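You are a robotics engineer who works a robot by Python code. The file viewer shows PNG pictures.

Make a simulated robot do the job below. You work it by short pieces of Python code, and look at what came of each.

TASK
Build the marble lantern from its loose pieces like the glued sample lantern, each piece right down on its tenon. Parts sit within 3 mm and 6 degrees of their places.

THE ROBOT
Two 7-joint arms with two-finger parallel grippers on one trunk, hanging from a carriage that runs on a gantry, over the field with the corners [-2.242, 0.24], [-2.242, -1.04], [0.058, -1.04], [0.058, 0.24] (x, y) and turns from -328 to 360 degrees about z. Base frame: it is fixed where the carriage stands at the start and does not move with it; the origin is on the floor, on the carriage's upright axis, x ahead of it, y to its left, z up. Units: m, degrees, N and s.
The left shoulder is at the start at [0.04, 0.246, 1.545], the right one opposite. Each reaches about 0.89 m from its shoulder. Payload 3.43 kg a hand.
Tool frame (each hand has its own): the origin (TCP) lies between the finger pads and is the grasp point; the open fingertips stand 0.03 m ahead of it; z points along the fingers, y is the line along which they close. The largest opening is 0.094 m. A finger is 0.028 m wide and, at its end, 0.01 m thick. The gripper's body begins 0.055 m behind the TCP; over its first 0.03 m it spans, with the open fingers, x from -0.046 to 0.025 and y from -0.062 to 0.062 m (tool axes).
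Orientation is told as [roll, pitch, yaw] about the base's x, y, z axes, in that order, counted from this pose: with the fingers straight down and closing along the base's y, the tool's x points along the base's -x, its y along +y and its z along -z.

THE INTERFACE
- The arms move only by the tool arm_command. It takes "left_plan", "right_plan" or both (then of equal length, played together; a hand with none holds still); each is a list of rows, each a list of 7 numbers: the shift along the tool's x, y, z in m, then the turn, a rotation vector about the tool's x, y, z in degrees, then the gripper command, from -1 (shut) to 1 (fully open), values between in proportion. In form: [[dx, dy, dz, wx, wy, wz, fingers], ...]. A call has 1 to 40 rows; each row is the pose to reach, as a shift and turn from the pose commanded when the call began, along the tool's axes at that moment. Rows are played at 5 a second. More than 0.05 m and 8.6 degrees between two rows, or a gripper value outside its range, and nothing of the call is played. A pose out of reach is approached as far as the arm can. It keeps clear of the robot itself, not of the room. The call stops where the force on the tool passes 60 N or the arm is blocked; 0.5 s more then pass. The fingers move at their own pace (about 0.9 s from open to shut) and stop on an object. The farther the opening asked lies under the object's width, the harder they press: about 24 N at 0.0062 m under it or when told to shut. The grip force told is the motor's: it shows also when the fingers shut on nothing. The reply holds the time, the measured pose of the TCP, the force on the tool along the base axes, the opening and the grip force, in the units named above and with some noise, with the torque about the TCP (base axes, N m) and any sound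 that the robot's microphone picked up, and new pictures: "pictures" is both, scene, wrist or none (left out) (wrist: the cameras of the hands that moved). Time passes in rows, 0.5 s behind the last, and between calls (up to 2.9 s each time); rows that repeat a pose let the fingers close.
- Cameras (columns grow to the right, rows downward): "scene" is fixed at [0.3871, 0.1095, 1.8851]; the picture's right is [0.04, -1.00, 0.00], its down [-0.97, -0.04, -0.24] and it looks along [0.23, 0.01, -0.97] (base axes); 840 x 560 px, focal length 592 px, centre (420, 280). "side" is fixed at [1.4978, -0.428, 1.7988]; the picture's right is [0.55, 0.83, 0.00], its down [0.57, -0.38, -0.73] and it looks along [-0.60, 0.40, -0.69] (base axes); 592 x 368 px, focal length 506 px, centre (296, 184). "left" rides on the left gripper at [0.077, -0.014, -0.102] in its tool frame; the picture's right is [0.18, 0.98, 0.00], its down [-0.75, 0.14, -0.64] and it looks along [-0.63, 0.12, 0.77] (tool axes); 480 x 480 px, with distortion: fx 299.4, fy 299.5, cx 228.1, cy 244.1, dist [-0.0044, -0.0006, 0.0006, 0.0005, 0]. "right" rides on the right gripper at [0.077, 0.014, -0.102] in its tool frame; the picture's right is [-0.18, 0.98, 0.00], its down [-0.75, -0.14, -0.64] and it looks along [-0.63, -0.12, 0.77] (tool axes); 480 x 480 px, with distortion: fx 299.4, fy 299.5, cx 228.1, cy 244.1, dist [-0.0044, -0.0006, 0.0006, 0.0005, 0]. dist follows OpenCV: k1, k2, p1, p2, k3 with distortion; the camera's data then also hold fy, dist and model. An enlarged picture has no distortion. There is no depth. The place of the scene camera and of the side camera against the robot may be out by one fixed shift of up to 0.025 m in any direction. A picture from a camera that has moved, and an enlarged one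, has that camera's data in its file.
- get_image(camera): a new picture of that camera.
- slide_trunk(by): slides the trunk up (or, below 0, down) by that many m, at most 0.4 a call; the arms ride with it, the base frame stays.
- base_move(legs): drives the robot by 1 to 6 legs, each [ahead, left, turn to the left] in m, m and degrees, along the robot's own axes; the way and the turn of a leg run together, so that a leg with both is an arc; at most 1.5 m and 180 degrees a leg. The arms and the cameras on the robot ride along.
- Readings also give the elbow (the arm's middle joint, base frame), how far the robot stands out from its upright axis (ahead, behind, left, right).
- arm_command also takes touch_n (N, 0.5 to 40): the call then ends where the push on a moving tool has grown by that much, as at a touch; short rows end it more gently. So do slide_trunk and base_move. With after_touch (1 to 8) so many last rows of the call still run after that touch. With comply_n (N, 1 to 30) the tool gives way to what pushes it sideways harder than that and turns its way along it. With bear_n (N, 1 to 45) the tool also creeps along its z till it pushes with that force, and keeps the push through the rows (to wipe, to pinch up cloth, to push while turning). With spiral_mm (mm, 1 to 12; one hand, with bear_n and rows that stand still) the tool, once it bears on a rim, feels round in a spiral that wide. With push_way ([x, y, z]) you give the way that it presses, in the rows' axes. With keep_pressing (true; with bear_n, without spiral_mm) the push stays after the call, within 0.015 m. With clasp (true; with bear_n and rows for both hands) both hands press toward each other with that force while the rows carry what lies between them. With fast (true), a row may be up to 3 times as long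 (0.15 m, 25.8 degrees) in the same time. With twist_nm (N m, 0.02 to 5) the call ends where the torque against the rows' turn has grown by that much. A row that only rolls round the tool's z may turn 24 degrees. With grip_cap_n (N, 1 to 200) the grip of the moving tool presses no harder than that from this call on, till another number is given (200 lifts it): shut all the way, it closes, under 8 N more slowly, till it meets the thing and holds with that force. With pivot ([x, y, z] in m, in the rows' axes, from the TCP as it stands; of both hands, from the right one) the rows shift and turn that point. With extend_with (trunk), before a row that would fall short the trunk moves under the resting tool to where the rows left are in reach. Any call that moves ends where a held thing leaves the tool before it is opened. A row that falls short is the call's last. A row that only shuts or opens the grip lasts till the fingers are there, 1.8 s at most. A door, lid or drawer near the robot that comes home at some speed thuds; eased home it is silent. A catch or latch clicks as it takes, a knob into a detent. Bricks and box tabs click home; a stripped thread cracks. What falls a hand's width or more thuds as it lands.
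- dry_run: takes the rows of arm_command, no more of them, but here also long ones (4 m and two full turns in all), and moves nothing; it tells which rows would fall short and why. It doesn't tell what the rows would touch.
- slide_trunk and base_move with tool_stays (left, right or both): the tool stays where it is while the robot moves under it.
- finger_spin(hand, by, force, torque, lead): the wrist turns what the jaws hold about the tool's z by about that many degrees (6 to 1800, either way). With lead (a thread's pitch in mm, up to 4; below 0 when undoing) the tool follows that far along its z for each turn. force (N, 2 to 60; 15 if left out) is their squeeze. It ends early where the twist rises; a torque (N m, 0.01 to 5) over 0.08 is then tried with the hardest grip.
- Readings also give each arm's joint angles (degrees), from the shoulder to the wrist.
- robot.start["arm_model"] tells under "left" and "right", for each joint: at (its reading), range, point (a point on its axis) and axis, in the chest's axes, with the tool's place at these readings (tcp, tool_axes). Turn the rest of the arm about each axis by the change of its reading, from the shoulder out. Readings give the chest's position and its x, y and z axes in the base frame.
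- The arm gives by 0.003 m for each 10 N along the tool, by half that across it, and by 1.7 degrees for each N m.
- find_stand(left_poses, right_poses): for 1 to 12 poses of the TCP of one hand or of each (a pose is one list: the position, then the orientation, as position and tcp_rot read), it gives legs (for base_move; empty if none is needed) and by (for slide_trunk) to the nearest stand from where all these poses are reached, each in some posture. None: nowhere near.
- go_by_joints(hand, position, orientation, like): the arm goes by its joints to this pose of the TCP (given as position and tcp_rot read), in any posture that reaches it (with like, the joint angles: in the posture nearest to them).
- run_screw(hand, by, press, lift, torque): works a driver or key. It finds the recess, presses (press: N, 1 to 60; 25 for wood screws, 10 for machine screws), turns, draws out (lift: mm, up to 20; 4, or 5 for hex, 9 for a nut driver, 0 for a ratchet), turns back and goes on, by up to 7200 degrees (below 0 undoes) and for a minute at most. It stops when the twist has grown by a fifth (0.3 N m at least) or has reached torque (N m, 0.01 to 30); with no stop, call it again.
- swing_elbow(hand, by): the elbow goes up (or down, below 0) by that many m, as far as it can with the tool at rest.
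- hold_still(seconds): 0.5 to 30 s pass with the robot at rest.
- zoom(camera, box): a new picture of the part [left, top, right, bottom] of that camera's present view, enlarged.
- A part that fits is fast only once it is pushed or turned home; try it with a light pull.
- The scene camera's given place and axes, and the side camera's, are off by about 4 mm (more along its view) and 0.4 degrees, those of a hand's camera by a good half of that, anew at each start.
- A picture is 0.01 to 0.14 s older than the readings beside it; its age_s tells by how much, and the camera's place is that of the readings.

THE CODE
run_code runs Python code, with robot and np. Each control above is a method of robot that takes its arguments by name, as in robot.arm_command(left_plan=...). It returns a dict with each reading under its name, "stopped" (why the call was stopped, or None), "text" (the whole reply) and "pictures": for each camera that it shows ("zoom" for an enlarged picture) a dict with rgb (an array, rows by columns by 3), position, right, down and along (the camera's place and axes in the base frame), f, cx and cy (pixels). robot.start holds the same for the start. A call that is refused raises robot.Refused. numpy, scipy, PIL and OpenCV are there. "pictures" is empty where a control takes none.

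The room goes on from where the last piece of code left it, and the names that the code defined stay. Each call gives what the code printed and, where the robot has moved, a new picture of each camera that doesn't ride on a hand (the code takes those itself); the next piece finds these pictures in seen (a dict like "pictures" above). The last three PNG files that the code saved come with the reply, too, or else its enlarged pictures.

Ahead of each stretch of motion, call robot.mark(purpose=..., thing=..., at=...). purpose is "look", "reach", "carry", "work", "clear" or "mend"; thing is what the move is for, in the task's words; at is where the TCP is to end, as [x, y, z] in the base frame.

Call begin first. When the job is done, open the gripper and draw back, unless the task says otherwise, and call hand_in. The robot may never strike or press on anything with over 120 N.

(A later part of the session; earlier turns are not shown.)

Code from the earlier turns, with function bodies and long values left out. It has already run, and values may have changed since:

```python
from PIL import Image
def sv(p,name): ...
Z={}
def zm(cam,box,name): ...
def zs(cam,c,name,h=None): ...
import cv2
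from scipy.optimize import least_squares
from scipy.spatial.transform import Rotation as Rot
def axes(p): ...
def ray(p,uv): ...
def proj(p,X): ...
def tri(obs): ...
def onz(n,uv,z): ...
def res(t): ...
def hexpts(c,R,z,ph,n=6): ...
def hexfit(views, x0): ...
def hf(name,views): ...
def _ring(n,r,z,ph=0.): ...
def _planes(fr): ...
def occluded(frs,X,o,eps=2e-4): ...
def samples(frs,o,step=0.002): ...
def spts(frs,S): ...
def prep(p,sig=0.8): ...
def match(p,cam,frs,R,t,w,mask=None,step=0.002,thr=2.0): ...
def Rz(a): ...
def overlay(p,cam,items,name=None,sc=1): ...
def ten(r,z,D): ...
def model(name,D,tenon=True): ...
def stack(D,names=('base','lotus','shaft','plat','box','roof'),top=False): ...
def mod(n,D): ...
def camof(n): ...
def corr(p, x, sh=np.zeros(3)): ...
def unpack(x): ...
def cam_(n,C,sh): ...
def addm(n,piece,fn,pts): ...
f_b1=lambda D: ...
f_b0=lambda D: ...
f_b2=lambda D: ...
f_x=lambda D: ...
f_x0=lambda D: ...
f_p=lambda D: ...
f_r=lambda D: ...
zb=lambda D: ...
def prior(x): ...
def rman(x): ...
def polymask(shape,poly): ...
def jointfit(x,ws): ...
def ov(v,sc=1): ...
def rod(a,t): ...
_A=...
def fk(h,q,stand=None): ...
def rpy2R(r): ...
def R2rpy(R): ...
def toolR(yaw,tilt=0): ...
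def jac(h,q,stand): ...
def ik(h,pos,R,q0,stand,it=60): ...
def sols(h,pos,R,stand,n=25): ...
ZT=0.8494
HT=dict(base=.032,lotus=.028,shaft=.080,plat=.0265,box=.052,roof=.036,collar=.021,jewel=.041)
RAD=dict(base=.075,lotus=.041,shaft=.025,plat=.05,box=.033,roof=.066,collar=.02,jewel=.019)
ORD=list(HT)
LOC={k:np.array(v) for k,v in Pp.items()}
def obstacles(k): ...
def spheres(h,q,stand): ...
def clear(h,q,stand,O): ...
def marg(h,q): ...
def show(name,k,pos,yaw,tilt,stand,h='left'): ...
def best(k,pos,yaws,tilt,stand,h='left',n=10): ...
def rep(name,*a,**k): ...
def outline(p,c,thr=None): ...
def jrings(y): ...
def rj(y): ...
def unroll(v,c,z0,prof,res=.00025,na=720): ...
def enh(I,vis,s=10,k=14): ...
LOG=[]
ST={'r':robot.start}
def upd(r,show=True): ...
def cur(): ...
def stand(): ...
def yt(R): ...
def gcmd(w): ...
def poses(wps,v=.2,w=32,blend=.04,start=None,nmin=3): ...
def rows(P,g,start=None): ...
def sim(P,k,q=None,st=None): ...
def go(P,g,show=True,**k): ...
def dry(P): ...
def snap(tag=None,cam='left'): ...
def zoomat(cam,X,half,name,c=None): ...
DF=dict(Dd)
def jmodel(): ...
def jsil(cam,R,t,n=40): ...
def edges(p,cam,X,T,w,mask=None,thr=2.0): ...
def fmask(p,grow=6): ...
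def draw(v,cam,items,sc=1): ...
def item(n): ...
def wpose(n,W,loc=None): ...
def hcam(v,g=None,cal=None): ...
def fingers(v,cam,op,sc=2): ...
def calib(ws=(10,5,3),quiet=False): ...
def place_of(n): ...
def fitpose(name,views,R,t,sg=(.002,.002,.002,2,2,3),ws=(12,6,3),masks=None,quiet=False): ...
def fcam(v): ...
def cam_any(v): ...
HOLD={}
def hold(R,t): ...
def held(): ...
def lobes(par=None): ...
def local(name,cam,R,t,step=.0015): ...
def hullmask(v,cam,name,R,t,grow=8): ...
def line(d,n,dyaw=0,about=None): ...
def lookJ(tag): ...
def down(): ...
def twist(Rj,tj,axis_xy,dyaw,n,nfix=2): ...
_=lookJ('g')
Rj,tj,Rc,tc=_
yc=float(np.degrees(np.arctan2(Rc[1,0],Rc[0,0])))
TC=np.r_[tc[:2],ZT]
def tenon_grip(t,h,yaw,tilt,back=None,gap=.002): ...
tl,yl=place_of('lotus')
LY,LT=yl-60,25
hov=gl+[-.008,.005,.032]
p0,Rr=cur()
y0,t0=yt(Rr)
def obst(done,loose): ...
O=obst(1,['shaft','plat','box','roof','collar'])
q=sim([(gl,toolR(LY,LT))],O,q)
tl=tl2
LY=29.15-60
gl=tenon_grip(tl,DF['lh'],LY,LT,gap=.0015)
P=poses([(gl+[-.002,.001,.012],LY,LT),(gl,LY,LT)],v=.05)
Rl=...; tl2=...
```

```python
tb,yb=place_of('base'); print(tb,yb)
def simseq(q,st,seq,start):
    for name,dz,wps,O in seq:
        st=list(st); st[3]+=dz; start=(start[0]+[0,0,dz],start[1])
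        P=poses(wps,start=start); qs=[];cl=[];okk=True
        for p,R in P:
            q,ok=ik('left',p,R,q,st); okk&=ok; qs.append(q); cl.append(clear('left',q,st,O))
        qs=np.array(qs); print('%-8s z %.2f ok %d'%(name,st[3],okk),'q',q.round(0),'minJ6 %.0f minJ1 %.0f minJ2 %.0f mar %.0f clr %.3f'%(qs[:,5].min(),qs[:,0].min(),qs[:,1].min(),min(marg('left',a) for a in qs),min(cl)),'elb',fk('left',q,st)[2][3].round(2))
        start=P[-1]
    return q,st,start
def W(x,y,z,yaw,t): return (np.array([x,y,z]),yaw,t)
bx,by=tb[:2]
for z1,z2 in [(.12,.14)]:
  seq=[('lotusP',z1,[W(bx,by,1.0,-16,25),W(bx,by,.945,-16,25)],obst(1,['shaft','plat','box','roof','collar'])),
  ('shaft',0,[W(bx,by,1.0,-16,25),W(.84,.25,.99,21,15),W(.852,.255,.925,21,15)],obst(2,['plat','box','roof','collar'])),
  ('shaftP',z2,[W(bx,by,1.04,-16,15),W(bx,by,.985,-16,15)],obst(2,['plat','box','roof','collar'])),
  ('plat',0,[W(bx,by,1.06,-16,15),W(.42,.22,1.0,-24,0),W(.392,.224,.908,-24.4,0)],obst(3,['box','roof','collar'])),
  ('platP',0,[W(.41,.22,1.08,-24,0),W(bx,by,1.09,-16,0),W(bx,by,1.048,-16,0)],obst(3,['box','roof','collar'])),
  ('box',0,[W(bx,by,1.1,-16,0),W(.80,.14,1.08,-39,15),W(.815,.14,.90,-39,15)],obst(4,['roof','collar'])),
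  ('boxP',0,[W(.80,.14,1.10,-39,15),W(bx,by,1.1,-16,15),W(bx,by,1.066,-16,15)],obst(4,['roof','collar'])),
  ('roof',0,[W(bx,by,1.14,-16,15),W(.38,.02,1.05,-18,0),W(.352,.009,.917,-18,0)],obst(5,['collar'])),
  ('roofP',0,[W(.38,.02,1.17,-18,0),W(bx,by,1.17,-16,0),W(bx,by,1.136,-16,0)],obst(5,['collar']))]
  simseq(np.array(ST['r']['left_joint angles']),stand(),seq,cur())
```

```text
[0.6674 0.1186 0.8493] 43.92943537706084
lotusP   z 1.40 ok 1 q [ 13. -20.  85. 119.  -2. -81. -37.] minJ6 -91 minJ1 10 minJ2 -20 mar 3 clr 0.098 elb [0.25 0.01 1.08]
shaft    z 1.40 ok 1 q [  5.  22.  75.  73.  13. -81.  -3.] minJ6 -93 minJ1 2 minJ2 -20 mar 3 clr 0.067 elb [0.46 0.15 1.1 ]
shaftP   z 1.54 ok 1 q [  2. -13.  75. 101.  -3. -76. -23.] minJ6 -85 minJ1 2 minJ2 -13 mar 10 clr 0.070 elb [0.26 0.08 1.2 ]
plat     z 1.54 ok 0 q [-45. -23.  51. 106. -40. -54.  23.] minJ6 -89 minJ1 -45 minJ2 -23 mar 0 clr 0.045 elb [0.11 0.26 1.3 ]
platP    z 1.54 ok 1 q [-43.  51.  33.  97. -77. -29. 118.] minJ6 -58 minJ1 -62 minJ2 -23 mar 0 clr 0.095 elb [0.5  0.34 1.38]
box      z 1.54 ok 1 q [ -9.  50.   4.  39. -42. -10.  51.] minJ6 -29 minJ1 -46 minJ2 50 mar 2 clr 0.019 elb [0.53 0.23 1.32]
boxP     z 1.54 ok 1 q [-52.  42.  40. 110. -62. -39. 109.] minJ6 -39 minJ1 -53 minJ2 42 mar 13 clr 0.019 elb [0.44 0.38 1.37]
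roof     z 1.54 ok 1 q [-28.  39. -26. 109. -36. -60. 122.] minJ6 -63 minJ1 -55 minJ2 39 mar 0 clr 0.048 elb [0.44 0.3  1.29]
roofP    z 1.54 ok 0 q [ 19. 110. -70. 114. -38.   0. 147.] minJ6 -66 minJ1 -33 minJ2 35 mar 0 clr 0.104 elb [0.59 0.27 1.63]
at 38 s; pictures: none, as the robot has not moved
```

```python
def camgap(q):
    p,R,pts,axs=fk('left',q); c=p+R@[.088,-.014,-.11]; a,b=pts[3],pts[4]; u=np.clip((c-a)@(b-a)/((b-a)@(b-a)),0,1); return np.linalg.norm(c-a-u*(b-a))
G0=camgap([16.6,3,8.9,83.8,1.8,-101,-11.1]); print(G0)
def simseq(q,st,seq,start,pr=True):
    worst=9
    for name,dz,wps,O in seq:
        st=list(st); st[3]+=dz; start=(start[0]+[0,0,dz],start[1])
        P=poses(wps,start=start,v=.3,w=48); qs=[];cl=[];okk=True
        for p,R in P:
            q,ok=ik('left',p,R,q,st,15); okk&=ok; qs.append(q); cl.append(clear('left',q,st,O))
        qs=np.array(qs); cg=min(camgap(a) for a in qs)-G0; mg=[marg('left',a) for a in qs]; k=np.argmin(mg); lo,hi=_A['left']['rng'].T
        if pr: print('%-7s z %.2f ok %d'%(name,st[3],okk),q.round(0),'mar %.0f (J%d) cam %.3f clr %.3f'%(mg[k],1+np.argmin(np.minimum(qs[k]-lo,hi-qs[k])),cg,min(cl)),'elb',fk('left',q,st)[2][3].round(2))
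        start=P[-1]
    return q,st,start
def trial(yc_,hd,zs,yw,pr=True):
    st=stand(); st[3]+=zs[0]; q=np.array(ST['r']['left_joint angles']); start=(cur()[0]+[0,0,zs[0]],cur()[1])
    st2=[.05,yc_,hd,st[3]]; dh=hd-st[2]
    pre=Rz(-dh)@np.array([bx-.05,by-yc_,0])+[st[0],st[1],1.02]
    print('--- y %.2f hd %.0f pre'%(yc_,hd),pre)
    q,_,e=simseq(q,st,[('retr',0,[(pre,yw['lP']-dh,25)],obst(1,['shaft','plat','box','roof','collar']))],start)
    start=(np.array([bx,by,1.02]),toolR(yw['lP'],25)); y=yw
    seq=[('lotusP',0,[W(bx,by,.945,y['lP'],25)],obst(1,['shaft','plat','box','roof','collar'])),
    ('shaft',0,[W(bx,by,1.0,y['lP'],25),W(.84,.25,.99,y['s'],y['st']),W(.852,.255,.925,y['s'],y['st'])],obst(2,['plat','box','roof','collar'])),
    ('shaftP',zs[1],[W(.84,.25,1.04,y['s'],y['st']),W(bx,by,1.04,y['sP'],y['st']),W(bx,by,.985,y['sP'],y['st'])],obst(2,['plat','box','roof','collar'])),
    ('plat',0,[W(bx,by,1.06,y['sP'],y['st']),W(.42,.22,1.0,y['p'],0),W(.392,.224,.908,y['p'],0)],obst(3,['box','roof','collar'])),
    ('platP',0,[W(.45,.2,1.08,y['p'],0),W(bx,by,1.08,y['pP'],0),W(bx,by,1.048,y['pP'],0)],obst(3,['box','roof','collar'])),
    ('box',0,[W(bx,by,1.08,y['pP'],0),W(.80,.14,1.07,y['b'],y['bt']),W(.815,.14,.905,y['b'],y['bt'])],obst(4,['roof','collar'])),
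    ('boxP',zs[2],[W(.80,.14,1.10,y['b'],y['bt']),W(bx,by,1.1,y['bP'],y['bt']),W(bx,by,1.07,y['bP'],y['bt'])],obst(4,['roof','collar'])),
    ('roof',0,[W(bx,by,1.14,y['bP'],y['bt']),W(.38,.02,1.0,y['r'],0),W(.352,.009,.917,y['r'],0)],obst(5,['collar'])),
    ('roofP',0,[W(.45,.04,1.16,y['r'],0),W(bx,by,1.17,y['rP'],0),W(bx,by,1.136,y['rP'],0)],obst(5,['collar']))]
    return simseq(q,st2,seq,start)
yw=dict(lP=-16,s=21,st=22,sP=-16,p=-24.4,pP=-16,b=-39,bt=8,bP=-16,r=-18,rP=-16)
trial(-.15,-38,[.15,.04,.15],yw)
trial(-.08,-35,[.15,.04,.15],yw)
trial(-.05,-40,[.15,.06,.13],dict(yw,p=35.6,pP=44,bP=-16))
```

```text
0.06384755957869769
--- y -0.15 hd -38 pre [0.7302 0.0108 1.02  ]
retr    z 1.43 ok 1 [ 19.  -9.  75. 111. -15. -92. -40.] mar 14 (J2) cam 0.024 clr 0.160 elb [0.33 0.   1.11]
lotusP  z 1.43 ok 1 [ 16. -10.  77. 102. -15. -81. -41.] mar 13 (J2) cam 0.028 clr 0.098 elb [ 0.3  -0.07  1.11]
shaft   z 1.43 ok 1 [ 26.  31.  55.  41.   8. -59. -10.] mar 13 (J2) cam 0.028 clr 0.063 elb [0.46 0.09 1.19]
shaftP  z 1.47 ok 1 [ 14.  -8.  72. 101. -12. -83. -40.] mar 15 (J2) cam 0.025 clr 0.068 elb [ 0.29 -0.05  1.14]
plat    z 1.47 ok 1 [  1. -22.  95. 109. -19. -87. -62.] mar 1 (J2) cam 0.021 clr 0.049 elb [ 0.18 -0.06  1.14]
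platP   z 1.47 ok 0 [  10.    6.   56.   99.  -14. -110.  -20.] mar 0 (J6) cam -0.014 clr 0.095 elb [0.33 0.02 1.15]
box     z 1.47 ok 1 [ 28.  32.  46.  30. -14. -66. -42.] mar 3 (J6) cam -0.013 clr 0.019 elb [0.47 0.09 1.24]
boxP    z 1.62 ok 1 [  5.   3.  58.  85. -15. -84. -21.] mar 25 (J2) cam 0.023 clr 0.091 elb [0.3  0.02 1.29]
roof    z 1.62 ok 1 [-32. -15.  25.  93.  -3. -58.  -6.] mar 3 (J2) cam 0.015 clr 0.057 elb [0.07 0.05 1.33]
roofP   z 1.62 ok 0 [   7.    6.   53.   91.   -8. -101.  -23.] mar 0 (J2) cam -0.005 clr 0.104 elb [0.32 0.03 1.29]
--- y -0.08 hd -35 pre [ 0.6925 -0.0851  1.02  ]
retr    z 1.43 ok 1 [ 10. -11.  54. 113.  -8. -89. -28.] mar 12 (J2) cam 0.023 clr 0.149 elb [0.29 0.03 1.1 ]
lotusP  z 1.43 ok 1 [  8. -12.  55. 103.  -9. -77. -30.] mar 11 (J2) cam 0.025 clr 0.098 elb [0.25 0.02 1.1 ]
shaft   z 1.43 ok 1 [ 27.  24.  43.  48.  11. -61.  -3.] mar 11 (J2) cam 0.027 clr 0.063 elb [0.44 0.14 1.17]
shaftP  z 1.47 ok 1 [  7. -10.  52. 102.  -6. -80. -29.] mar 13 (J2) cam 0.023 clr 0.068 elb [0.25 0.04 1.14]
plat    z 1.47 ok 0 [-11. -23.  69. 116.  -2. -85. -59.] mar 0 (J2) cam 0.016 clr 0.049 elb [0.12 0.04 1.15]
platP   z 1.47 ok 0 [   8.    7.   36.   99.    4. -110.  -21.] mar 0 (J2) cam -0.020 clr 0.095 elb [0.32 0.11 1.14]
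box     z 1.47 ok 1 [ 32.  23.  39.  35.  -5. -68. -44.] mar 3 (J6) cam -0.017 clr 0.019 elb [0.46 0.12 1.23]
boxP    z 1.62 ok 1 [  6.   0.  41.  86.   6. -83. -28.] mar 23 (J2) cam 0.026 clr 0.091 elb [0.28 0.08 1.29]
roof    z 1.62 ok 1 [-28. -14.  10.  90.  13. -59. -10.] mar 9 (J2) cam 0.017 clr 0.057 elb [0.08 0.11 1.31]
roofP   z 1.62 ok 1 [   6.    8.   32.   91.   17. -101.  -31.] mar 8 (J6) cam -0.008 clr 0.104 elb [0.31 0.11 1.29]
--- y -0.05 hd -40 pre [ 0.6892 -0.0565  1.02  ]
retr    z 1.43 ok 1 [  8. -13.  56. 116.  -7. -89. -27.] mar 10 (J2) cam 0.022 clr 0.148 elb [0.28 0.04 1.1 ]
lotusP  z 1.43 ok 1 [  6. -14.  58. 106.  -7. -77. -29.] mar 9 (J2) cam 0.025 clr 0.098 elb [0.24 0.04 1.1 ]
shaft   z 1.43 ok 1 [ 22.  23.  47.  55.  12. -64.  -2.] mar 9 (J2) cam 0.026 clr 0.063 elb [0.44 0.14 1.16]
shaftP  z 1.49 ok 1 [  5. -11.  55. 102.  -6. -77. -27.] mar 12 (J2) cam 0.027 clr 0.069 elb [0.25 0.05 1.16]
plat    z 1.49 ok 0 [ -4. -23.  70. 114.  37. -80. -35.] mar 0 (J2) cam 0.011 clr 0.050 elb [0.16 0.04 1.17]
platP   z 1.49 ok 0 [   1.   15.   25.   98.   41. -110.   19.] mar 0 (J2) cam -0.009 clr 0.095 elb [0.33 0.17 1.17]
box     z 1.49 ok 1 [ 29.  22.  45.  37.   2. -67. -50.] mar 1 (J6) cam -0.010 clr 0.018 elb [0.46 0.12 1.23]
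boxP    z 1.62 ok 1 [  5.  -2.  43.  89.  17. -83. -36.] mar 21 (J2) cam 0.030 clr 0.091 elb [0.28 0.09 1.28]
roof    z 1.62 ok 1 [-26. -21.  16.  90.  20. -57. -19.] mar 2 (J2) cam 0.020 clr 0.057 elb [0.08 0.1  1.32]
roofP   z 1.62 ok 1 [   3.   10.   28.   93.   38. -102.  -42.] mar 2 (J2) cam -0.010 clr 0.104 elb [0.32 0.14 1.29]
at 38 s; pictures: none, as the robot has not moved
```

```python
def ik(h,pos,R,q0,stand,it=60):
    q=np.array(q0,float); lo,hi=_A[h]['rng'].T; lo=lo+3; hi=hi-3
    for k in range(it):
        p,Rc,pts,J=jac(h,q,stand); e=np.r_[pos-p,Rot.from_matrix(R@Rc.T).as_rotvec()*.3]; J=J.copy(); J[3:]*=.3
        if np.linalg.norm(e)<2e-4: return q,True
        for rep_ in range(3):
            d=J.T@np.linalg.solve(J@J.T+1e-4*np.eye(6),e); bad=((q<=lo+1e-6)&(d<0))|((q>=hi-1e-6)&(d>0))
            if not bad.any(): break
            J[:,bad]=0
        d=np.degrees(d); d*=min(1,25/np.abs(d).max()); q=np.clip(q+d,lo,hi)
    return q,False
def trial(yc_,hd,zs,y):
    st=stand(); st[3]+=zs[0]; q=np.array(ST['r']['left_joint angles']); start=(cur()[0]+[0,0,zs[0]],cur()[1])
    st2=np.array([.05,yc_,hd,st[3]]); print('--- y %.2f hd %.0f'%(yc_,hd))
    q,_,start=simseq(q,st,[('retr',0,[W(.70,.11,1.0,y['lP'],25)],obst(1,['shaft','plat','box','roof','collar']))],start)
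    for u in np.linspace(0,1,8): q,ok=ik('left',*start,q,np.array(st)*(1-u)+st2*u)
    pt=y['pt'];rt=y['rt']
    seq=[('lotusP',0,[W(bx,by,.945,y['lP'],25)],obst(1,['shaft','plat','box','roof','collar'])),
    ('shaft',0,[W(bx,by,1.0,y['lP'],25),W(.84,.25,.99,y['s'],y['st']),W(.852,.255,.925,y['s'],y['st'])],obst(2,['plat','box','roof','collar'])),
    ('shaftP',zs[1],[W(.84,.25,1.02,y['s'],y['st']),W(bx,by,1.02,y['sP'],y['st']),W(bx,by,.985,y['sP'],y['st'])],obst(2,['plat','box','roof','collar'])),
    ('plat',0,[W(bx,by,1.05,y['sP'],y['st']),W(.42,.22,.98,y['p'],pt),W(.392,.224,.89,y['p'],pt)],obst(3,['box','roof','collar'])),
    ('platP',0,[W(.45,.2,1.04,y['p'],pt),W(bx,by,1.055,y['pP'],pt),W(bx,by,1.03,y['pP'],pt)],obst(3,['box','roof','collar'])),
    ('box',0,[W(bx,by,1.07,y['pP'],pt),W(.80,.14,1.07,y['b'],y['bt']),W(.815,.14,.91,y['b'],y['bt'])],obst(4,['roof','collar'])),
    ('boxP',zs[2],[W(.80,.14,1.10,y['b'],y['bt']),W(bx,by,1.1,y['bP'],y['bt']),W(bx,by,1.075,y['bP'],y['bt'])],obst(4,['roof','collar'])),
    ('roof',0,[W(bx,by,1.14,y['bP'],y['bt']),W(.38,.02,1.0,y['r'],rt),W(.352,.009,.917,y['r'],rt)],obst(5,['collar'])),
    ('roofP',0,[W(.45,.04,1.15,y['r'],rt),W(bx,by,1.16,y['rP'],rt),W(bx,by,1.136,y['rP'],rt)],obst(5,['collar']))]
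    return simseq(q,list(st2),seq,start)
yw=dict(lP=-16,s=21,st=22,sP=-16,p=-24.4,pt=20,pP=-16,b=-39,bt=5,bP=-16,r=-18,rt=15,rP=-16)
trial(.0,-32,[.15,0,.17],yw)
trial(.04,-35,[.17,0,.17],dict(yw,b=-99,bP=-76))
trial(.04,-35,[.17,0,.17],dict(yw,b=81,bP=44))
```

```text
--- y 0.00 hd -32
retr    z 1.43 ok 1 [ 10. -14.  78. 118.  -2. -85. -30.] mar 9 (J2) cam 0.025 clr 0.143 elb [0.28 0.04 1.1 ]
lotusP  z 1.43 ok 1 [  1.  -7.  30. 102.  -1. -75. -15.] mar 16 (J2) cam 0.029 clr 0.098 elb [0.23 0.15 1.09]
shaft   z 1.43 ok 1 [ 30.  19.  29.  49.  14. -62.   6.] mar 16 (J2) cam 0.027 clr 0.063 elb [0.43 0.2  1.17]
shaftP  z 1.43 ok 1 [  2.  -4.  27. 106.   4. -84. -17.] mar 19 (J2) cam 0.019 clr 0.073 elb [0.24 0.16 1.09]
plat    z 1.43 ok 0 [ -16.  -20.   37.  122.   81.  -94. -115.] mar 3 (J2) cam 0.014 clr 0.050 elb [0.11 0.14 1.11]
platP   z 1.43 ok 0 [  6.   9.   9. 106.  60. -96. -51.] mar 3 (J2) cam 0.008 clr 0.077 elb [0.3 0.2 1.1]
box     z 1.43 ok 1 [ 42.  13.  31.  37.  29. -73. -67.] mar 7 (J6) cam 0.005 clr 0.019 elb [0.46 0.14 1.2 ]
boxP    z 1.60 ok 1 [ 15.   1.  18.  78.  61. -86. -63.] mar 21 (J5) cam 0.037 clr 0.096 elb [0.32 0.14 1.28]
roof    z 1.60 ok 1 [-29. -20.   1.  91.  23. -42. -17.] mar 3 (J2) cam 0.016 clr 0.061 elb [0.05 0.16 1.31]
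roofP   z 1.60 ok 1 [ 12.   2.  15.  92.  75. -88. -74.] mar 3 (J5) cam 0.010 clr 0.104 elb [0.31 0.15 1.28]
--- y 0.04 hd -35
retr    z 1.45 ok 1 [ 10. -14.  79. 115.  -3. -82. -30.] mar 9 (J2) cam 0.028 clr 0.146 elb [0.28 0.04 1.12]
lotusP  z 1.45 ok 1 [ -1.  -6.  27.  99.   5. -71. -14.] mar 17 (J2) cam 0.033 clr 0.098 elb [0.23 0.18 1.11]
shaft   z 1.45 ok 1 [ 29.  17.  30.  48.  17. -60.   5.] mar 17 (J2) cam 0.031 clr 0.063 elb [0.44 0.21 1.18]
shaftP  z 1.45 ok 1 [  1.  -4.  23. 104.  11. -81. -17.] mar 19 (J2) cam 0.023 clr 0.073 elb [0.25 0.19 1.11]
plat    z 1.45 ok 0 [ -19.  -20.   27.  122.   81.  -88. -104.] mar 3 (J2) cam 0.019 clr 0.050 elb [0.1  0.18 1.14]
platP   z 1.45 ok 0 [  6.   7.   8. 104.  65. -92. -53.] mar 3 (J2) cam 0.013 clr 0.077 elb [0.3  0.22 1.12]
box     z 1.45 ok 1 [  43.   17.   30.   28.   15.  -73. -111.] mar 7 (J6) cam 0.011 clr 0.019 elb [0.48 0.17 1.24]
boxP    z 1.62 ok 1 [  14.   -1.   23.   78.   41.  -87. -105.] mar 22 (J2) cam 0.083 clr 0.096 elb [0.32 0.16 1.3 ]
roof    z 1.62 ok 1 [-25. -20.  -1.  83.  26. -38. -13.] mar 3 (J2) cam 0.058 clr 0.061 elb [0.07 0.18 1.32]
roofP   z 1.62 ok 0 [  32.  -20.   49.   89.   77.  -60. -105.] mar 3 (J5) cam 0.051 clr 0.104 elb [0.33 0.03 1.35]
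--- y 0.04 hd -35
retr    z 1.45 ok 1 [ 10. -14.  79. 115.  -3. -82. -30.] mar 9 (J2) cam 0.028 clr 0.146 elb [0.28 0.04 1.12]
lotusP  z 1.45 ok 1 [ -1.  -6.  27.  99.   5. -71. -14.] mar 17 (J2) cam 0.033 clr 0.098 elb [0.23 0.18 1.11]
shaft   z 1.45 ok 1 [ 29.  17.  30.  48.  17. -60.   5.] mar 17 (J2) cam 0.031 clr 0.063 elb [0.44 0.21 1.18]
shaftP  z 1.45 ok 1 [  1.  -4.  23. 104.  11. -81. -17.] mar 19 (J2) cam 0.023 clr 0.073 elb [0.25 0.19 1.11]
plat    z 1.45 ok 0 [ -19.  -20.   27.  122.   81.  -88. -104.] mar 3 (J2) cam 0.019 clr 0.050 elb [0.1  0.18 1.14]
platP   z 1.45 ok 0 [  6.   7.   8. 104.  65. -92. -53.] mar 3 (J2) cam 0.013 clr 0.077 elb [0.3  0.22 1.12]
box     z 1.45 ok 1 [ 51.  16.  24.  14.  32. -63.  60.] mar 3 (J6) cam -0.009 clr 0.021 elb [0.5  0.15 1.27]
boxP    z 1.62 ok 1 [ 19.  -0.  17.  70.  71. -79.  -7.] mar 7 (J5) cam 0.026 clr 0.096 elb [0.34 0.14 1.31]
roof    z 1.62 ok 1 [-25. -18.  -3.  83.  26. -39. -10.] mar 3 (J5) cam 0.004 clr 0.062 elb [0.08 0.19 1.32]
roofP   z 1.62 ok 1 [ 11.  -4.  19.  92.  65. -82. -65.] mar 3 (J5) cam 0.017 clr 0.104 elb [0.3  0.15 1.29]
at 38 s; pictures: none, as the robot has not moved
```

```python
def trial(yc_,hd,zs,y):
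    st=stand(); st[3]+=zs[0]; q=np.array(ST['r']['left_joint angles']); start=(cur()[0]+[0,0,zs[0]],cur()[1])
    st2=np.array([.05,yc_,hd,st[3]]); print('--- y %.2f hd %.0f'%(yc_,hd))
    q,_,start=simseq(q,st,[('retr',0,[W(.70,.11,1.0,y['lP'],25)],obst(1,['shaft','plat','box','roof','collar']))],start)
    for u in np.linspace(0,1,8): q,ok=ik('left',*start,q,np.array(st)*(1-u)+st2*u)
    pt=y['pt'];rt=y['rt']
    seq=[('lotusP',0,[W(bx,by,.945,y['lP'],25)],obst(1,['shaft','plat','box','roof','collar'])),
    ('shaft',0,[W(bx,by,1.0,y['lP'],25),W(.84,.25,.99,y['s'],y['st']),W(.852,.255,.925,y['s'],y['st'])],obst(2,['plat','box','roof','collar'])),
    ('shaftP',zs[1],[W(bx,by,1.02,y['sP'],y['st']),W(bx,by,.985,y['sP'],y['st'])],obst(2,['plat','box','roof','collar'])),
    ('plat',0,[W(bx,by,1.05,y['sP'],y['st']),W(.42,.22,.98,y['p'],pt),W(.392,.224,.89,y['p'],pt)],obst(3,['box','roof','collar'])),
    ('platP',0,[W(.45,.2,1.04,y['p'],pt),W(bx,by,1.055,y['pP'],pt),W(bx,by,1.03,y['pP'],pt)],obst(3,['box','roof','collar'])),
    ('boxH',0,[W(bx,by,1.07,y['pP'],pt),W(.81,.14,.93-zs[2],y['b'],y['bt'])],obst(4,['roof','collar'])),
    ('box',zs[2],[W(.815,.14,.91,y['b'],y['bt'])],obst(4,['roof','collar'])),
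    ('boxP',zs[3],[W(bx,by,1.1,y['bP'],y['bt']),W(bx,by,1.075,y['bP'],y['bt'])],obst(4,['roof','collar'])),
    ('roof',0,[W(bx,by,1.14,y['bP'],y['bt']),W(.38,.02,1.0,y['r'],rt),W(.352,.009,.917,y['r'],rt)],obst(5,['collar'])),
    ('roofP',0,[W(.45,.04,1.15,y['r'],rt),W(bx,by,1.16,y['rP'],rt),W(bx,by,1.136,y['rP'],rt)],obst(5,['collar']))]
    return simseq(q,list(st2),seq,start)
yw=dict(lP=-16,s=21,st=22,sP=-16,p=-24.4,pt=8,pP=-16,b=-39,bt=5,bP=-16,r=-18,rt=8,rP=-16)
trial(-.05,-30,[.14,.13,-.13,.19],yw)
trial(-.02,-25,[.11,.15,-.14,.2],dict(yw,p=35.6,pP=44,r=-18))
O=obst(4,['roof','collar'])
for yaw,t in [(-39,0),(-39,5),(-39,10),(-99,0),(-99,10),(81,0),(81,10),(21,0)]:
    p=np.array([.8142,.1394,.91]);R=toolR(yaw,t)
    S=np.array([[*(p+R@np.array(v)),r] for v,r in [((.088,-.014,-.11),.025),((-.01,.045,-.08),.035),((-.01,-.045,-.08),.035),((-.04,0,-.08),.025),((0,0,-.135),.045),((0,0,-.19),.05)]])
    dr=np.maximum(np.hypot(S[:,None,0]-O[None,:,0],S[:,None,1]-O[None,:,1])-O[None,:,2],0); dz=np.maximum(np.maximum(O[None,:,3]-S[:,None,2],S[:,None,2]-O[None,:,4]),0)
    print(yaw,t,(np.hypot(dr,dz)-S[:,None,3]).min(1))
```

```text
--- y -0.05 hd -30
retr    z 1.42 ok 1 [ 10. -13.  77. 119.  -1. -87. -30.] mar 10 (J2) cam 0.024 clr 0.135 elb [0.28 0.04 1.09]
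lotusP  z 1.42 ok 1 [  4.  -9.  39. 102.  -5. -77. -21.] mar 14 (J2) cam 0.027 clr 0.098 elb [0.23 0.09 1.09]
shaft   z 1.42 ok 1 [ 31.  21.  31.  47.  11. -62.   3.] mar 14 (J2) cam 0.025 clr 0.063 elb [0.44 0.17 1.17]
shaftP  z 1.55 ok 1 [  3.  -4.  36.  87.  -9. -66. -14.] mar 19 (J2) cam 0.042 clr 0.079 elb [0.24 0.12 1.21]
plat    z 1.55 ok 1 [-29. -12.  43.  96. -31. -57.  -9.] mar 3 (J2) cam 0.033 clr 0.050 elb [0.06 0.17 1.24]
platP   z 1.55 ok 0 [ 10.  10.  33.  81. -61. -83.  42.] mar 3 (J2) cam 0.013 clr 0.078 elb [0.32 0.17 1.23]
boxH    z 1.55 ok 1 [ 39.  29.  15.  35. -50. -70.  10.] mar 16 (J5) cam 0.028 clr 0.068 elb [0.47 0.19 1.34]
box     z 1.42 ok 1 [ 41.  29.  12.  28. -43. -66.   4.] mar 26 (J4) cam 0.048 clr 0.018 elb [0.48 0.18 1.22]
boxP    z 1.61 ok 1 [ 11.  14.  29.  75. -65. -81.  48.] mar 14 (J5) cam 0.041 clr 0.096 elb [0.33 0.18 1.3 ]
roof    z 1.61 ok 1 [-16.  29. -39.  91.  -7. -56.  64.] mar 3 (J5) cam 0.019 clr 0.061 elb [0.23 0.3  1.31]
roofP   z 1.61 ok 1 [ 12.   1.  41.  91. -45. -95.  18.] mar 4 (J2) cam 0.005 clr 0.105 elb [0.3  0.12 1.28]
--- y -0.02 hd -25
retr    z 1.39 ok 1 [  9. -12.  75. 123.   0. -91. -29.] mar 11 (J2) cam 0.019 clr 0.105 elb [0.29 0.05 1.06]
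lotusP  z 1.39 ok 1 [  4.  -4.  24. 103.  -6. -81. -10.] mar 19 (J2) cam 0.021 clr 0.098 elb [0.23 0.15 1.05]
shaft   z 1.39 ok 1 [ 35.  19.  19.  49.   9. -67.  12.] mar 19 (J2) cam 0.020 clr 0.063 elb [0.43 0.21 1.15]
shaftP  z 1.54 ok 1 [  4.   0.  21.  85.  -9. -66.  -3.] mar 23 (J2) cam 0.041 clr 0.085 elb [0.24 0.18 1.2 ]
plat    z 1.54 ok 1 [-27. -15.  26. 100.  11. -62.  21.] mar 8 (J2) cam 0.035 clr 0.049 elb [0.05 0.17 1.23]
platP   z 1.54 ok 1 [ 12.   8.   3.  81.  27. -91.  37.] mar 8 (J2) cam 0.030 clr 0.078 elb [0.3  0.19 1.22]
boxH    z 1.54 ok 1 [ 40.  15.  19.  44. -16. -82. -22.] mar 19 (J6) cam 0.018 clr 0.068 elb [0.44 0.18 1.31]
box     z 1.40 ok 1 [ 43.  16.  17.  36. -14. -77. -23.] mar 34 (J6) cam 0.031 clr 0.018 elb [0.45 0.18 1.18]
boxP    z 1.60 ok 1 [ 12.   3.  19.  81.  -7. -88.  -3.] mar 24 (J6) cam 0.016 clr 0.096 elb [0.29 0.17 1.28]
roof    z 1.60 ok 1 [-20.  10. -27.  89.  11. -60.  26.] mar 19 (J6) cam 0.009 clr 0.061 elb [0.13 0.27 1.28]
roofP   z 1.60 ok 1 [ 11.   2.  18.  92.  -1. -95.  -8.] mar 15 (J6) cam 0.002 clr 0.105 elb [0.29 0.17 1.27]
-39 0 [0.0195 0.0898 0.0425 0.0699 0.0568 0.0788]
-39 5 [0.0184 0.095  0.0365 0.0765 0.0492 0.0703]
-39 10 [0.0184 0.0957 0.0305 0.083  0.0419 0.0621]
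-99 0 [0.1073 0.0597 0.0166 0.0664 0.0568 0.0788]
-99 10 [0.1196 0.0669 0.0219 0.0674 0.0643 0.0869]
81 0 [0.087  0.0246 0.0698 0.0886 0.0568 0.0788]
81 10 [0.0883 0.0187 0.0628 0.0818 0.0515 0.0725]
21 0 [-0.0012  0.069   0.0572  0.0895  0.0568  0.0788]
at 38 s; pictures: none, as the robot has not moved
```

```python
def seat_tcp(tseat,yaw_piece):
    """TCP pose that puts the held piece upright at tseat with that yaw"""
    Rt=Rz(yaw_piece)@HOLD['R'].T; return np.array(tseat)-Rt@HOLD['t'],Rt
def posesR(wps,Rend,**k):
    P=poses(wps,**k); fix=Rot.from_matrix(P[-1][1].T@Rend).as_rotvec(); n=len(P)
    return [(p,R@Rot.from_rotvec(fix*(i+1)/n).as_matrix()) for i,(p,R) in enumerate(P)]
HB=DF['b1h']+DF['b2h']; seat=tb+[0,0,HB]
ps,Rs=seat_tcp(seat,yb); print(ps,yt(Rs))
robot.mark(purpose='carry',thing='lotus piece onto the base',at=list(ps))
upd(robot.slide_trunk(by=.12))
zoomat('left',held()[1]+[0,0,.025],.05,'l_j')
Rl,tl2=fitpose('lotus',[('l_j',hcam('l_j'))],*held(),sg=(.002,.002,.002,3,3,1)); print(HOLD['t']); hold(Rl,tl2); print(HOLD['t'])
ps,Rs=seat_tcp(seat,yb); print(ps,yt(Rs)); ys,ts=yt(Rs)
P=posesR([(ps+[.03,-.01,.07],ys,ts),(ps+[0,0,.028],ys,ts)],Rs,v=.17,blend=.03)
sim(P,obst(1,['shaft','plat','box','roof','collar']))
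if ST['r']['left_opening']>.028 and dry(P):
    go(P,-1)
```

```text
[0.6634 0.1215 0.9441] (np.float64(-16.240286625492388), np.float64(24.951840043639983))
t 40.4 stop None pos [1.0204, -0.0016, 1.032] rot [-0.1, -24.9, -30.9] F [0.1, -0.5, -3.3] M [0.02, 0.01, 0.01] open 0.0298 grip 24.4
   q [41.2, 42.3, 51.4, 34.3, -1.8, -67.7, -28.2] elb [0.5898, 0.0679, 1.2332] base [0.058, 0.0494, -64.8] chest [0.057, 0.0492, 1.3989]
lotus t [ 1.0217 -0.0058  0.9687] d mm [-1.59 -0.17 -0.14] lean [0.16 0.08] yaw 29.21 sd [0.41 0.28 0.23] [0.37 0.35 0.44] [(157, 0.03)]
[ 0.0225 -0.0019  0.0593]
[ 0.0237 -0.0028  0.0588]
[0.6649 0.1222 0.9442] (np.float64(-16.22140564322278), np.float64(24.997607683625397))
sim ok True n 14 q [ 13. -19.  83. 124.  -0. -86. -37.] clr 0.114 mar 4 elb [0.256 0.014 1.078]
every row is in reach
t 44.3 stop None pos [0.6649, 0.1206, 0.9709] rot [-0.2, -25.4, -16.1] F [0.6, -0.2, -3.0] M [-0.02, 0.01, 0.03] open 0.0298 grip 24.0
   q [9.0, -14.2, 69.8, 121.3, 51.2, -85.9, -75.7] elb [0.2768, 0.0372, 1.068] base [0.058, 0.0494, -64.8] chest [0.057, 0.0482, 1.3998]
at 44 s; pictures: scene, side, 124_zoom.png
```

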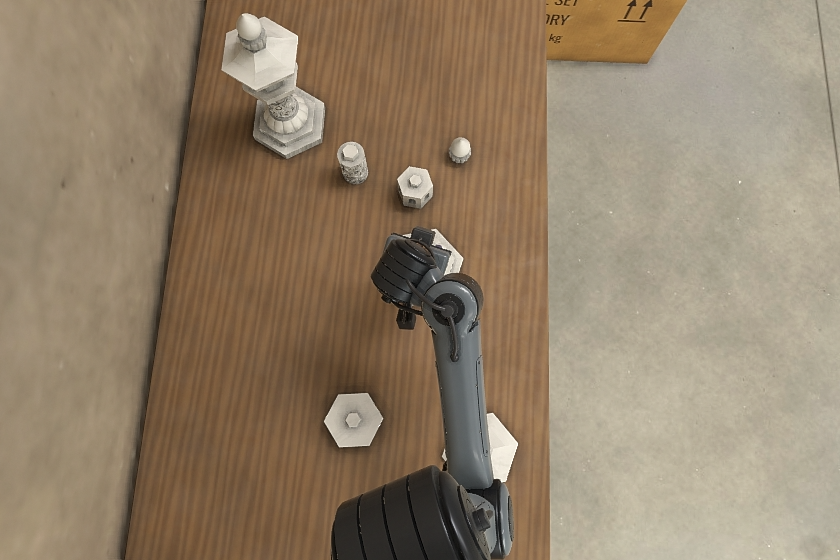

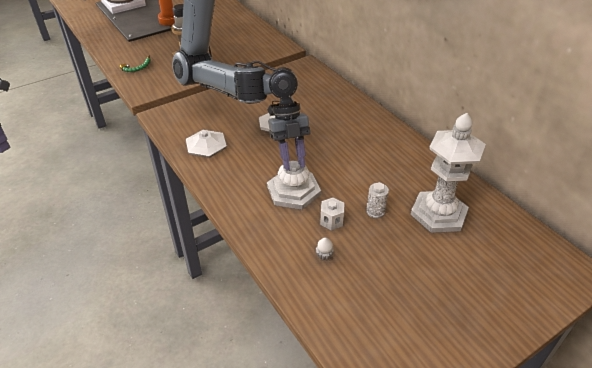

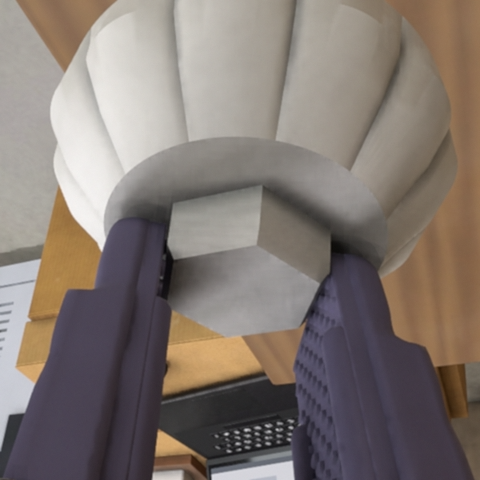

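```python
for v in ['l01','l02','l_c_jewel','l_d','l_e','l_f','l_g','l_h','l_i','l_j']:
    p,R=Z[v]['tcp']; print(v,(R.T@(Z[v]['position']-p)*1000).round(1),np.degrees(Rot.from_matrix(R.T@axes(Z[v]).T).as_rotvec()).round(2))
robot.mark(purpose='carry',thing='lotus piece onto the base',at=list(ps))
r=upd(robot.base_move(legs=[[.0454,-.0526,38]],tool_stays='left')); print(r.get('cut short'))
zoomat('left',tb+[0,0,.06],.075,'l_k'); zoomat('side',tb+[0,0,.05],.08,'s_k'); n=snap(); sv(Z[n],'h0.png')
its=[('lotus',*held()),('base',Rz(yb),tb)]
Image.fromarray(draw('l_k',hcam('l_k'),its,2)).save('o1.png');Image.fromarray(draw('s_k',fcam('s_k'),its,2)).save('o2.png')
```

```text
l01 [  77.4  -15.7 -101.2] [-33.18 -27.63  75.93]
l02 [  76.9  -13.9 -100.9] [-33.34 -27.66  75.95]
l_c_jewel [  77.8  -15.1 -101.3] [-33.3  -27.54  75.95]
l_d [  78.5  -14.8 -102.1] [-33.13 -27.64  75.9 ]
l_e [  77.2  -14.3 -103.4] [-33.13 -27.53  75.93]
l_f [  78.2  -14.4 -101.8] [-33.26 -27.72  75.99]
l_g [  78.7  -14.9 -101.5] [-33.15 -27.44  75.93]
l_h [  77.9  -14.5 -101.4] [-33.38 -27.62  75.94]
l_i [  77.2  -15.7 -101.3] [-33.22 -27.56  75.89]
l_j [  78.4  -16.8 -101.7] [-33.27 -27.55  75.97]
t 50.4 stop None pos [0.666, 0.1212, 0.9707] rot [0.0, -25.3, -16.0] F [-0.2, 0.0, -3.3] M [-0.02, -0.01, -0.01] open 0.0298 grip 23.9
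   q [10.7, -9.2, 21.5, 103.0, 53.8, -80.9, -67.0] elb [0.2585, 0.104, 1.0753] base [0.0492, -0.0177, -26.9] chest [0.0504, -0.0195, 1.3994]
None
at 50 s; pictures: scene, side, h0.png, o1.png, o2.png
```

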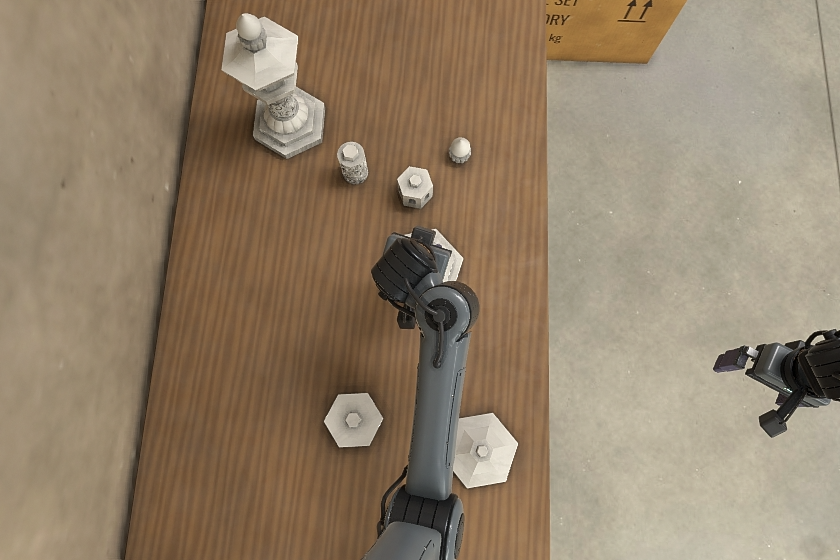

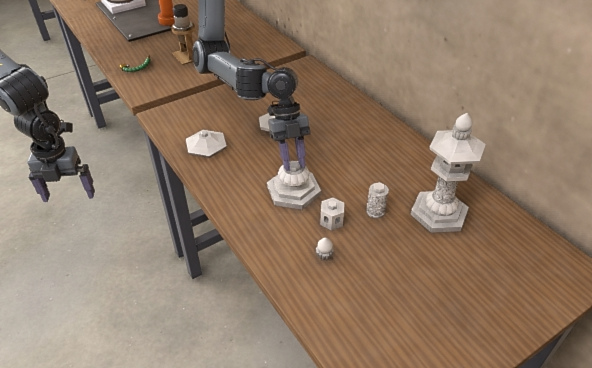

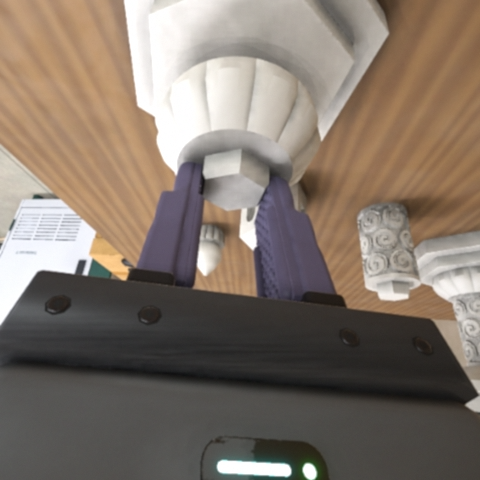

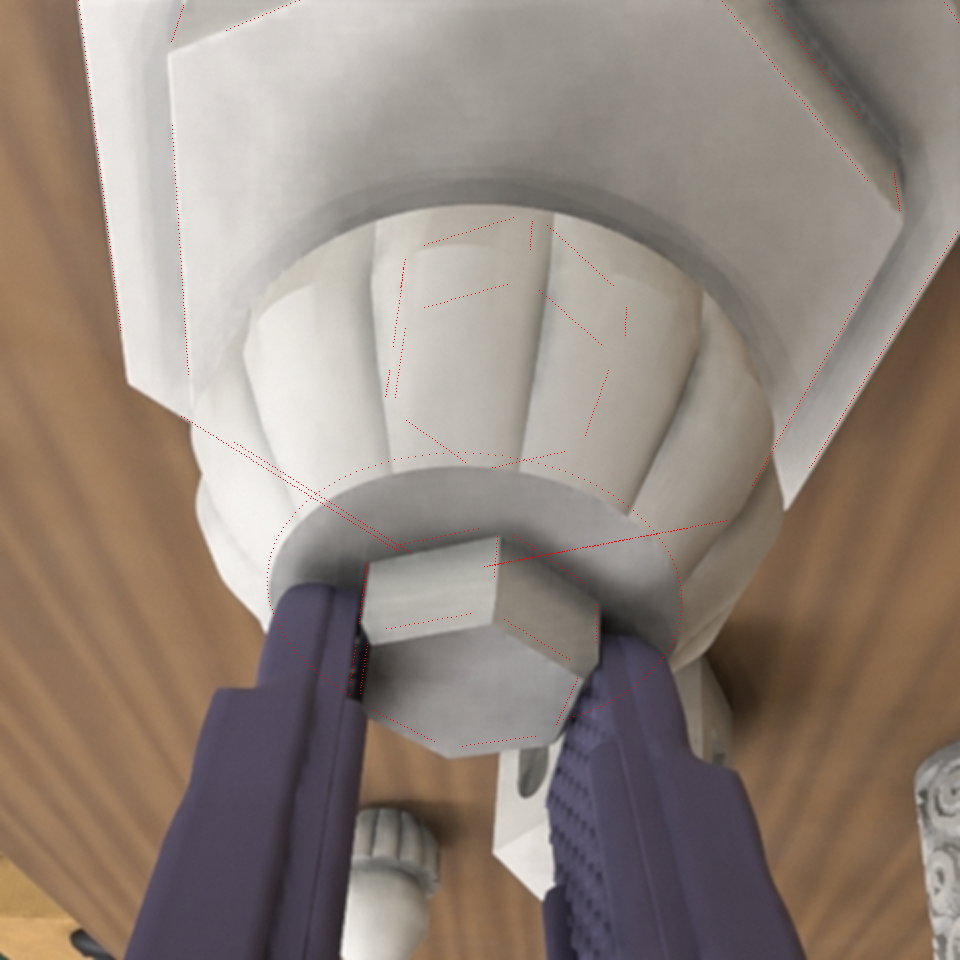

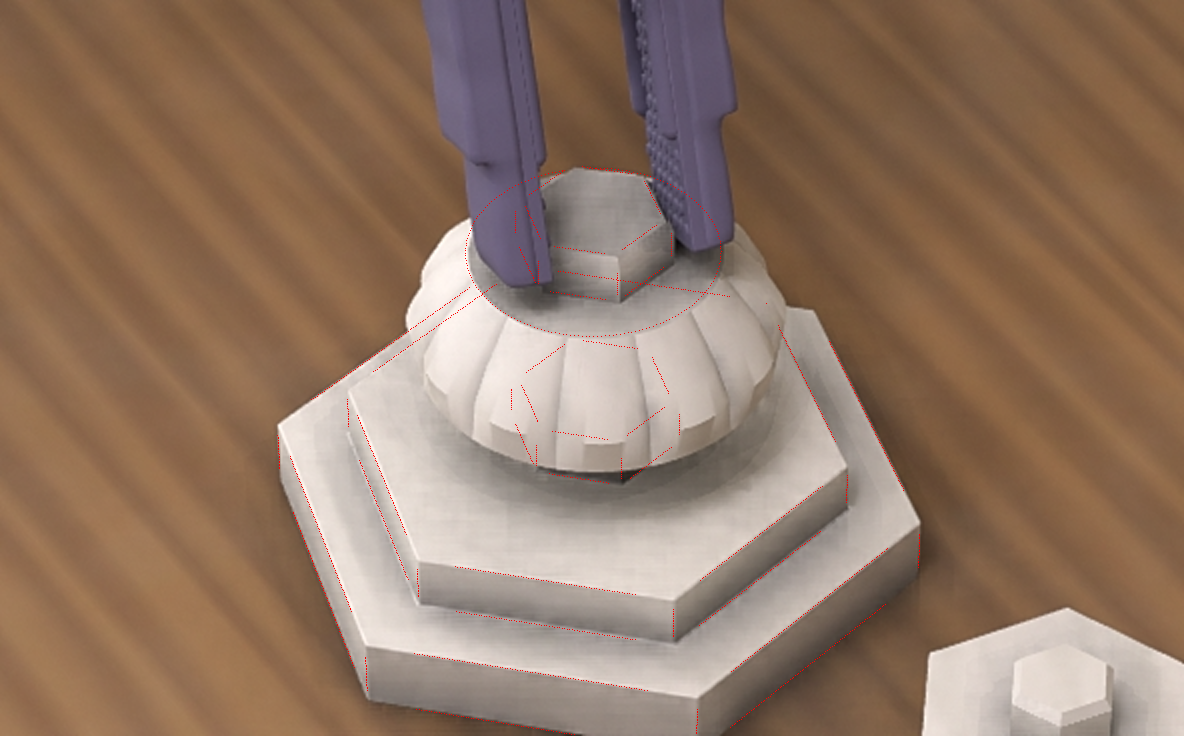

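```python
MR=Rot.from_rotvec(np.radians([-33.24,-27.58,75.94])).as_matrix(); MT=np.array([.0777,-.0146,-.1018])
def upd(r,show=True):
    ST['r']=r; LOG.append({k:v for k,v in r.items() if k not in('pictures',)})
    c=robot.get_image(camera='left')['pictures']['left']; R=axes(c).T@MR.T; ST['pose']=(np.array(c['position'])-R@MT,R); ST['img']=c
    if show:
        print('t',r['clock'],'stop',r['stopped'],'pos',ST['pose'][0],'rot',R2rpy(R).round(1),'F',r['left_ft_force'],'M',r['left_moment'],'open',r['left_opening'],'grip',r['left_grip_force'])
        print('   q',r['left_joint angles'],'elb',r['left_elbow'],'chest',r.get('chest position'),[k for k in r if 'sound' in k or 'heard' in k])
    return r
def cur(): return ST['pose'][0].copy(),ST['pose'][1].copy()
Hw=held(); upd(ST['r']); hold(*Hw)
def solid(name):
    if not isinstance(name,str): return name
    if name=='jewel': return jmodel()
    if name=='collar': return [(0,.0212,0,.0212,.021)]+mod('collar',DF)[1:]
    if name=='collarJ': return [(0,.0212,0,.0212,.021)]+[(0,a[1],a[2]+.021,a[3],a[4]+.021) for a in jmodel()]
    if name=='lotus': return [(0,.04,0,.041,.012),(0,.041,.012,.03,.028)]+mod('lotus',DF)[2:]
    return mod(name,DF)
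def hullmask(v,cam,name,R,t,grow=6):
    m=np.zeros(Z[v]['rgb'].shape[:2],np.uint8)
    for f in solid(name):
        n=f[0] or 36; X=np.r_[_ring(n,f[1],f[2]),_ring(n,f[3],f[4])]@R.T+t
        cv2.fillConvexPoly(m,cv2.convexHull(np.clip(proj(cam,X),-5000,5000).astype(np.int32)),1)
    return ~cv2.dilate(m,np.ones((2*grow+1,)*2,np.uint8)).astype(bool)
def relocate(v,statics,mask=None,ws=(10,5,3),sg=(.0007,.0007,.0007,.12,.12,.12)):
    c0=cam_any(v); y=np.zeros(6); sg=np.array(sg); m=fmask(Z[v]) if mask is None else mask&fmask(Z[v])
    for w in ws:
        cam=corr(c0,y); M=[]
        for nm,R,t in statics:
            X,T=local(nm,cam,R,t,.001); X=X@R.T+t; k=cam['f']/np.linalg.norm(X.mean(0)-cam['position'])/1000
            i,q,n=edges(Z[v],cam,X,T@R.T,max(2,int(round(w*k/5))),m)
            if len(i)>4: M.append((X[i],q,n,k))
        if not M: return c0
        def r(y,wt=None):
            cam=corr(c0,y); out=[((proj(cam,X)-q)*n).sum(1)/k for X,q,n,k in M]
            return out if wt is None else np.r_[np.concatenate(out)*wt,y/sg]
        for it in range(3):
            wt=np.concatenate([np.sqrt(12/len(e))/.15/(1+(e/(.05*w+.1))**2)**.75 for e in r(y)])
            y=least_squares(r,y,x_scale=sg,args=(wt,),max_nfev=4).x
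    print(v,'cam corr',(y[:3]*1000).round(2),y[3:].round(2),[(len(e),round(float(np.median(abs(e))),2)) for e in r(y)]); return corr(c0,y)
def yawof(R): return float(np.degrees(np.arctan2(R[1,0],R[0,0])))
def wrap(a): return (a+30)%60-30
def measure(name,vs,statics,sg=(.002,.002,.002,2,2,2),ws=(12,6,3),save=True):
    R,t=held(); cams=[]
    for v in vs:
        c=cam_any(v); cams.append((v,relocate(v,statics,hullmask(v,c,name,R,t,10))))
    R,t=fitpose(name,cams,R,t,sg=sg,ws=ws)
    if save:
        for k,(v,c) in enumerate(cams[:3]): Image.fromarray(draw(v,c,[(name,R,t)]+statics,2)).save('o%d.png'%(k+1))
    return R,t
STAT=[('base',Rz(yb),tb)]
Rl,tl2=measure('lotus',['l_k','s_k'],STAT); print('to seat mm',(seat-tl2)*1000,'yaw',wrap(yb-yawof(Rl)))
```

```text
Traceback (most recent call last):
  File "code47", line 11, in <module>
    Hw=held(); upd(ST['r']); hold(*Hw)
  File "code33", line 32, in held
    p,Rt=cur(); return Rt@HOLD['R'],p+Rt@HOLD['t']
         ~~~^^
  File "code47", line 10, in cur
    def cur(): return ST['pose'][0].copy(),ST['pose'][1].copy()
                      ~~^^^^^^^^
KeyError: 'pose'
at 50 s; pictures: none, as the robot has not moved
```

```python
upd(ST['r']); HOLD['t']=np.array([.0230,-.0008,.0590])
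def solid(name):
    if not isinstance(name,str): return name
    if name=='jewel': return jmodel()
    if name=='collar': return [(0,.0212,0,.0212,.021)]+mod('collar',DF)[1:]
    if name=='collarJ': return [(0,.0212,0,.0212,.021)]+[(0,a[1],a[2]+.021,a[3],a[4]+.021) for a in jmodel()]
    if name=='lotus': return [(0,.04,0,.041,.012),(0,.041,.012,.03,.028)]+mod('lotus',DF)[2:]
    return mod(name,DF)
def hullmask(v,cam,name,R,t,grow=6):
    m=np.zeros(Z[v]['rgb'].shape[:2],np.uint8)
    for f in solid(name):
        n=f[0] or 36; X=np.r_[_ring(n,f[1],f[2]),_ring(n,f[3],f[4])]@R.T+t
        cv2.fillConvexPoly(m,cv2.convexHull(np.clip(proj(cam,X),-5000,5000).astype(np.int32)),1)
    return ~cv2.dilate(m,np.ones((2*grow+1,)*2,np.uint8)).astype(bool)
def relocate(v,statics,mask=None,ws=(10,5,3),sg=(.0007,.0007,.0007,.12,.12,.12)):
    c0=cam_any(v); y=np.zeros(6); sg=np.array(sg); m=fmask(Z[v]) if mask is None else mask&fmask(Z[v])
    for w in ws:
        cam=corr(c0,y); M=[]
        for nm,R,t in statics:
            X,T=local(nm,cam,R,t,.001); X=X@R.T+t; k=cam['f']/np.linalg.norm(X.mean(0)-cam['position'])/1000
            i,q,n=edges(Z[v],cam,X,T@R.T,max(2,int(round(w*k/5))),m)
            if len(i)>4: M.append((X[i],q,n,k))
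        if not M: return c0
        def r(y,wt=None):
            cam=corr(c0,y); out=[((proj(cam,X)-q)*n).sum(1)/k for X,q,n,k in M]
            return out if wt is None else np.r_[np.concatenate(out)*wt,y/sg]
        for it in range(3):
            wt=np.concatenate([np.sqrt(12/len(e))/.15/(1+(e/(.05*w+.1))**2)**.75 for e in r(y)])
            y=least_squares(r,y,x_scale=sg,args=(wt,),max_nfev=4).x
    print(v,'cam corr',(y[:3]*1000).round(2),y[3:].round(2),[(len(e),round(float(np.median(abs(e))),2)) for e in r(y)]); return corr(c0,y)
def yawof(R): return float(np.degrees(np.arctan2(R[1,0],R[0,0])))
def wrap(a): return (a+30)%60-30
def measure(name,vs,statics,sg=(.002,.002,.002,2,2,2),ws=(12,6,3),save=True):
    R,t=held(); cams=[]
    for v in vs:
        c=cam_any(v); cams.append((v,relocate(v,statics,hullmask(v,c,name,R,t,10))))
    R,t=fitpose(name,cams,R,t,sg=sg,ws=ws)
    if save:
        for k,(v,c) in enumerate(cams[:3]): Image.fromarray(draw(v,c,[(name,R,t)]+statics,2)).save('o%d.png'%(k+1))
    return R,t
STAT=[('base',Rz(yb),tb)]
Rl,tl2=measure('lotus',['l_k','s_k'],STAT); print('to seat mm',(seat-tl2)*1000,'yaw',wrap(yb-yawof(Rl)))
```

```text
t 50.4 stop None pos [0.6653 0.1197 0.9717] rot [  0.  -25.3 -16.1] F [-0.2, 0.0, -3.3] M [-0.02, -0.01, -0.01] open 0.0298 grip 23.9
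   q [10.7, -9.2, 21.5, 103.0, 53.8, -80.9, -67.0] elb [0.2585, 0.104, 1.0753] chest [0.0504, -0.0195, 1.3994] []
l_k cam corr [-0.08 -0.47  0.9 ] [ 0.01 -0.04  0.01] [(260, 0.04)]
s_k cam corr [ 0.   -0.04  0.02] [-0.   -0.    0.02] [(846, 0.08)]
lotus t [0.6703 0.1173 0.9078] d mm [ 0.89 -0.38 -0.67] lean [-0.31  0.16] yaw 43.90 sd [0.19 0.2  0.05] [0.29 0.24 0.33] [(147, 0.04), (156, 0.04)]
to seat mm [ -2.8334   1.28   -26.9171] yaw 0.0318668176481296
at 50 s; pictures: o1.png, o2.png
```

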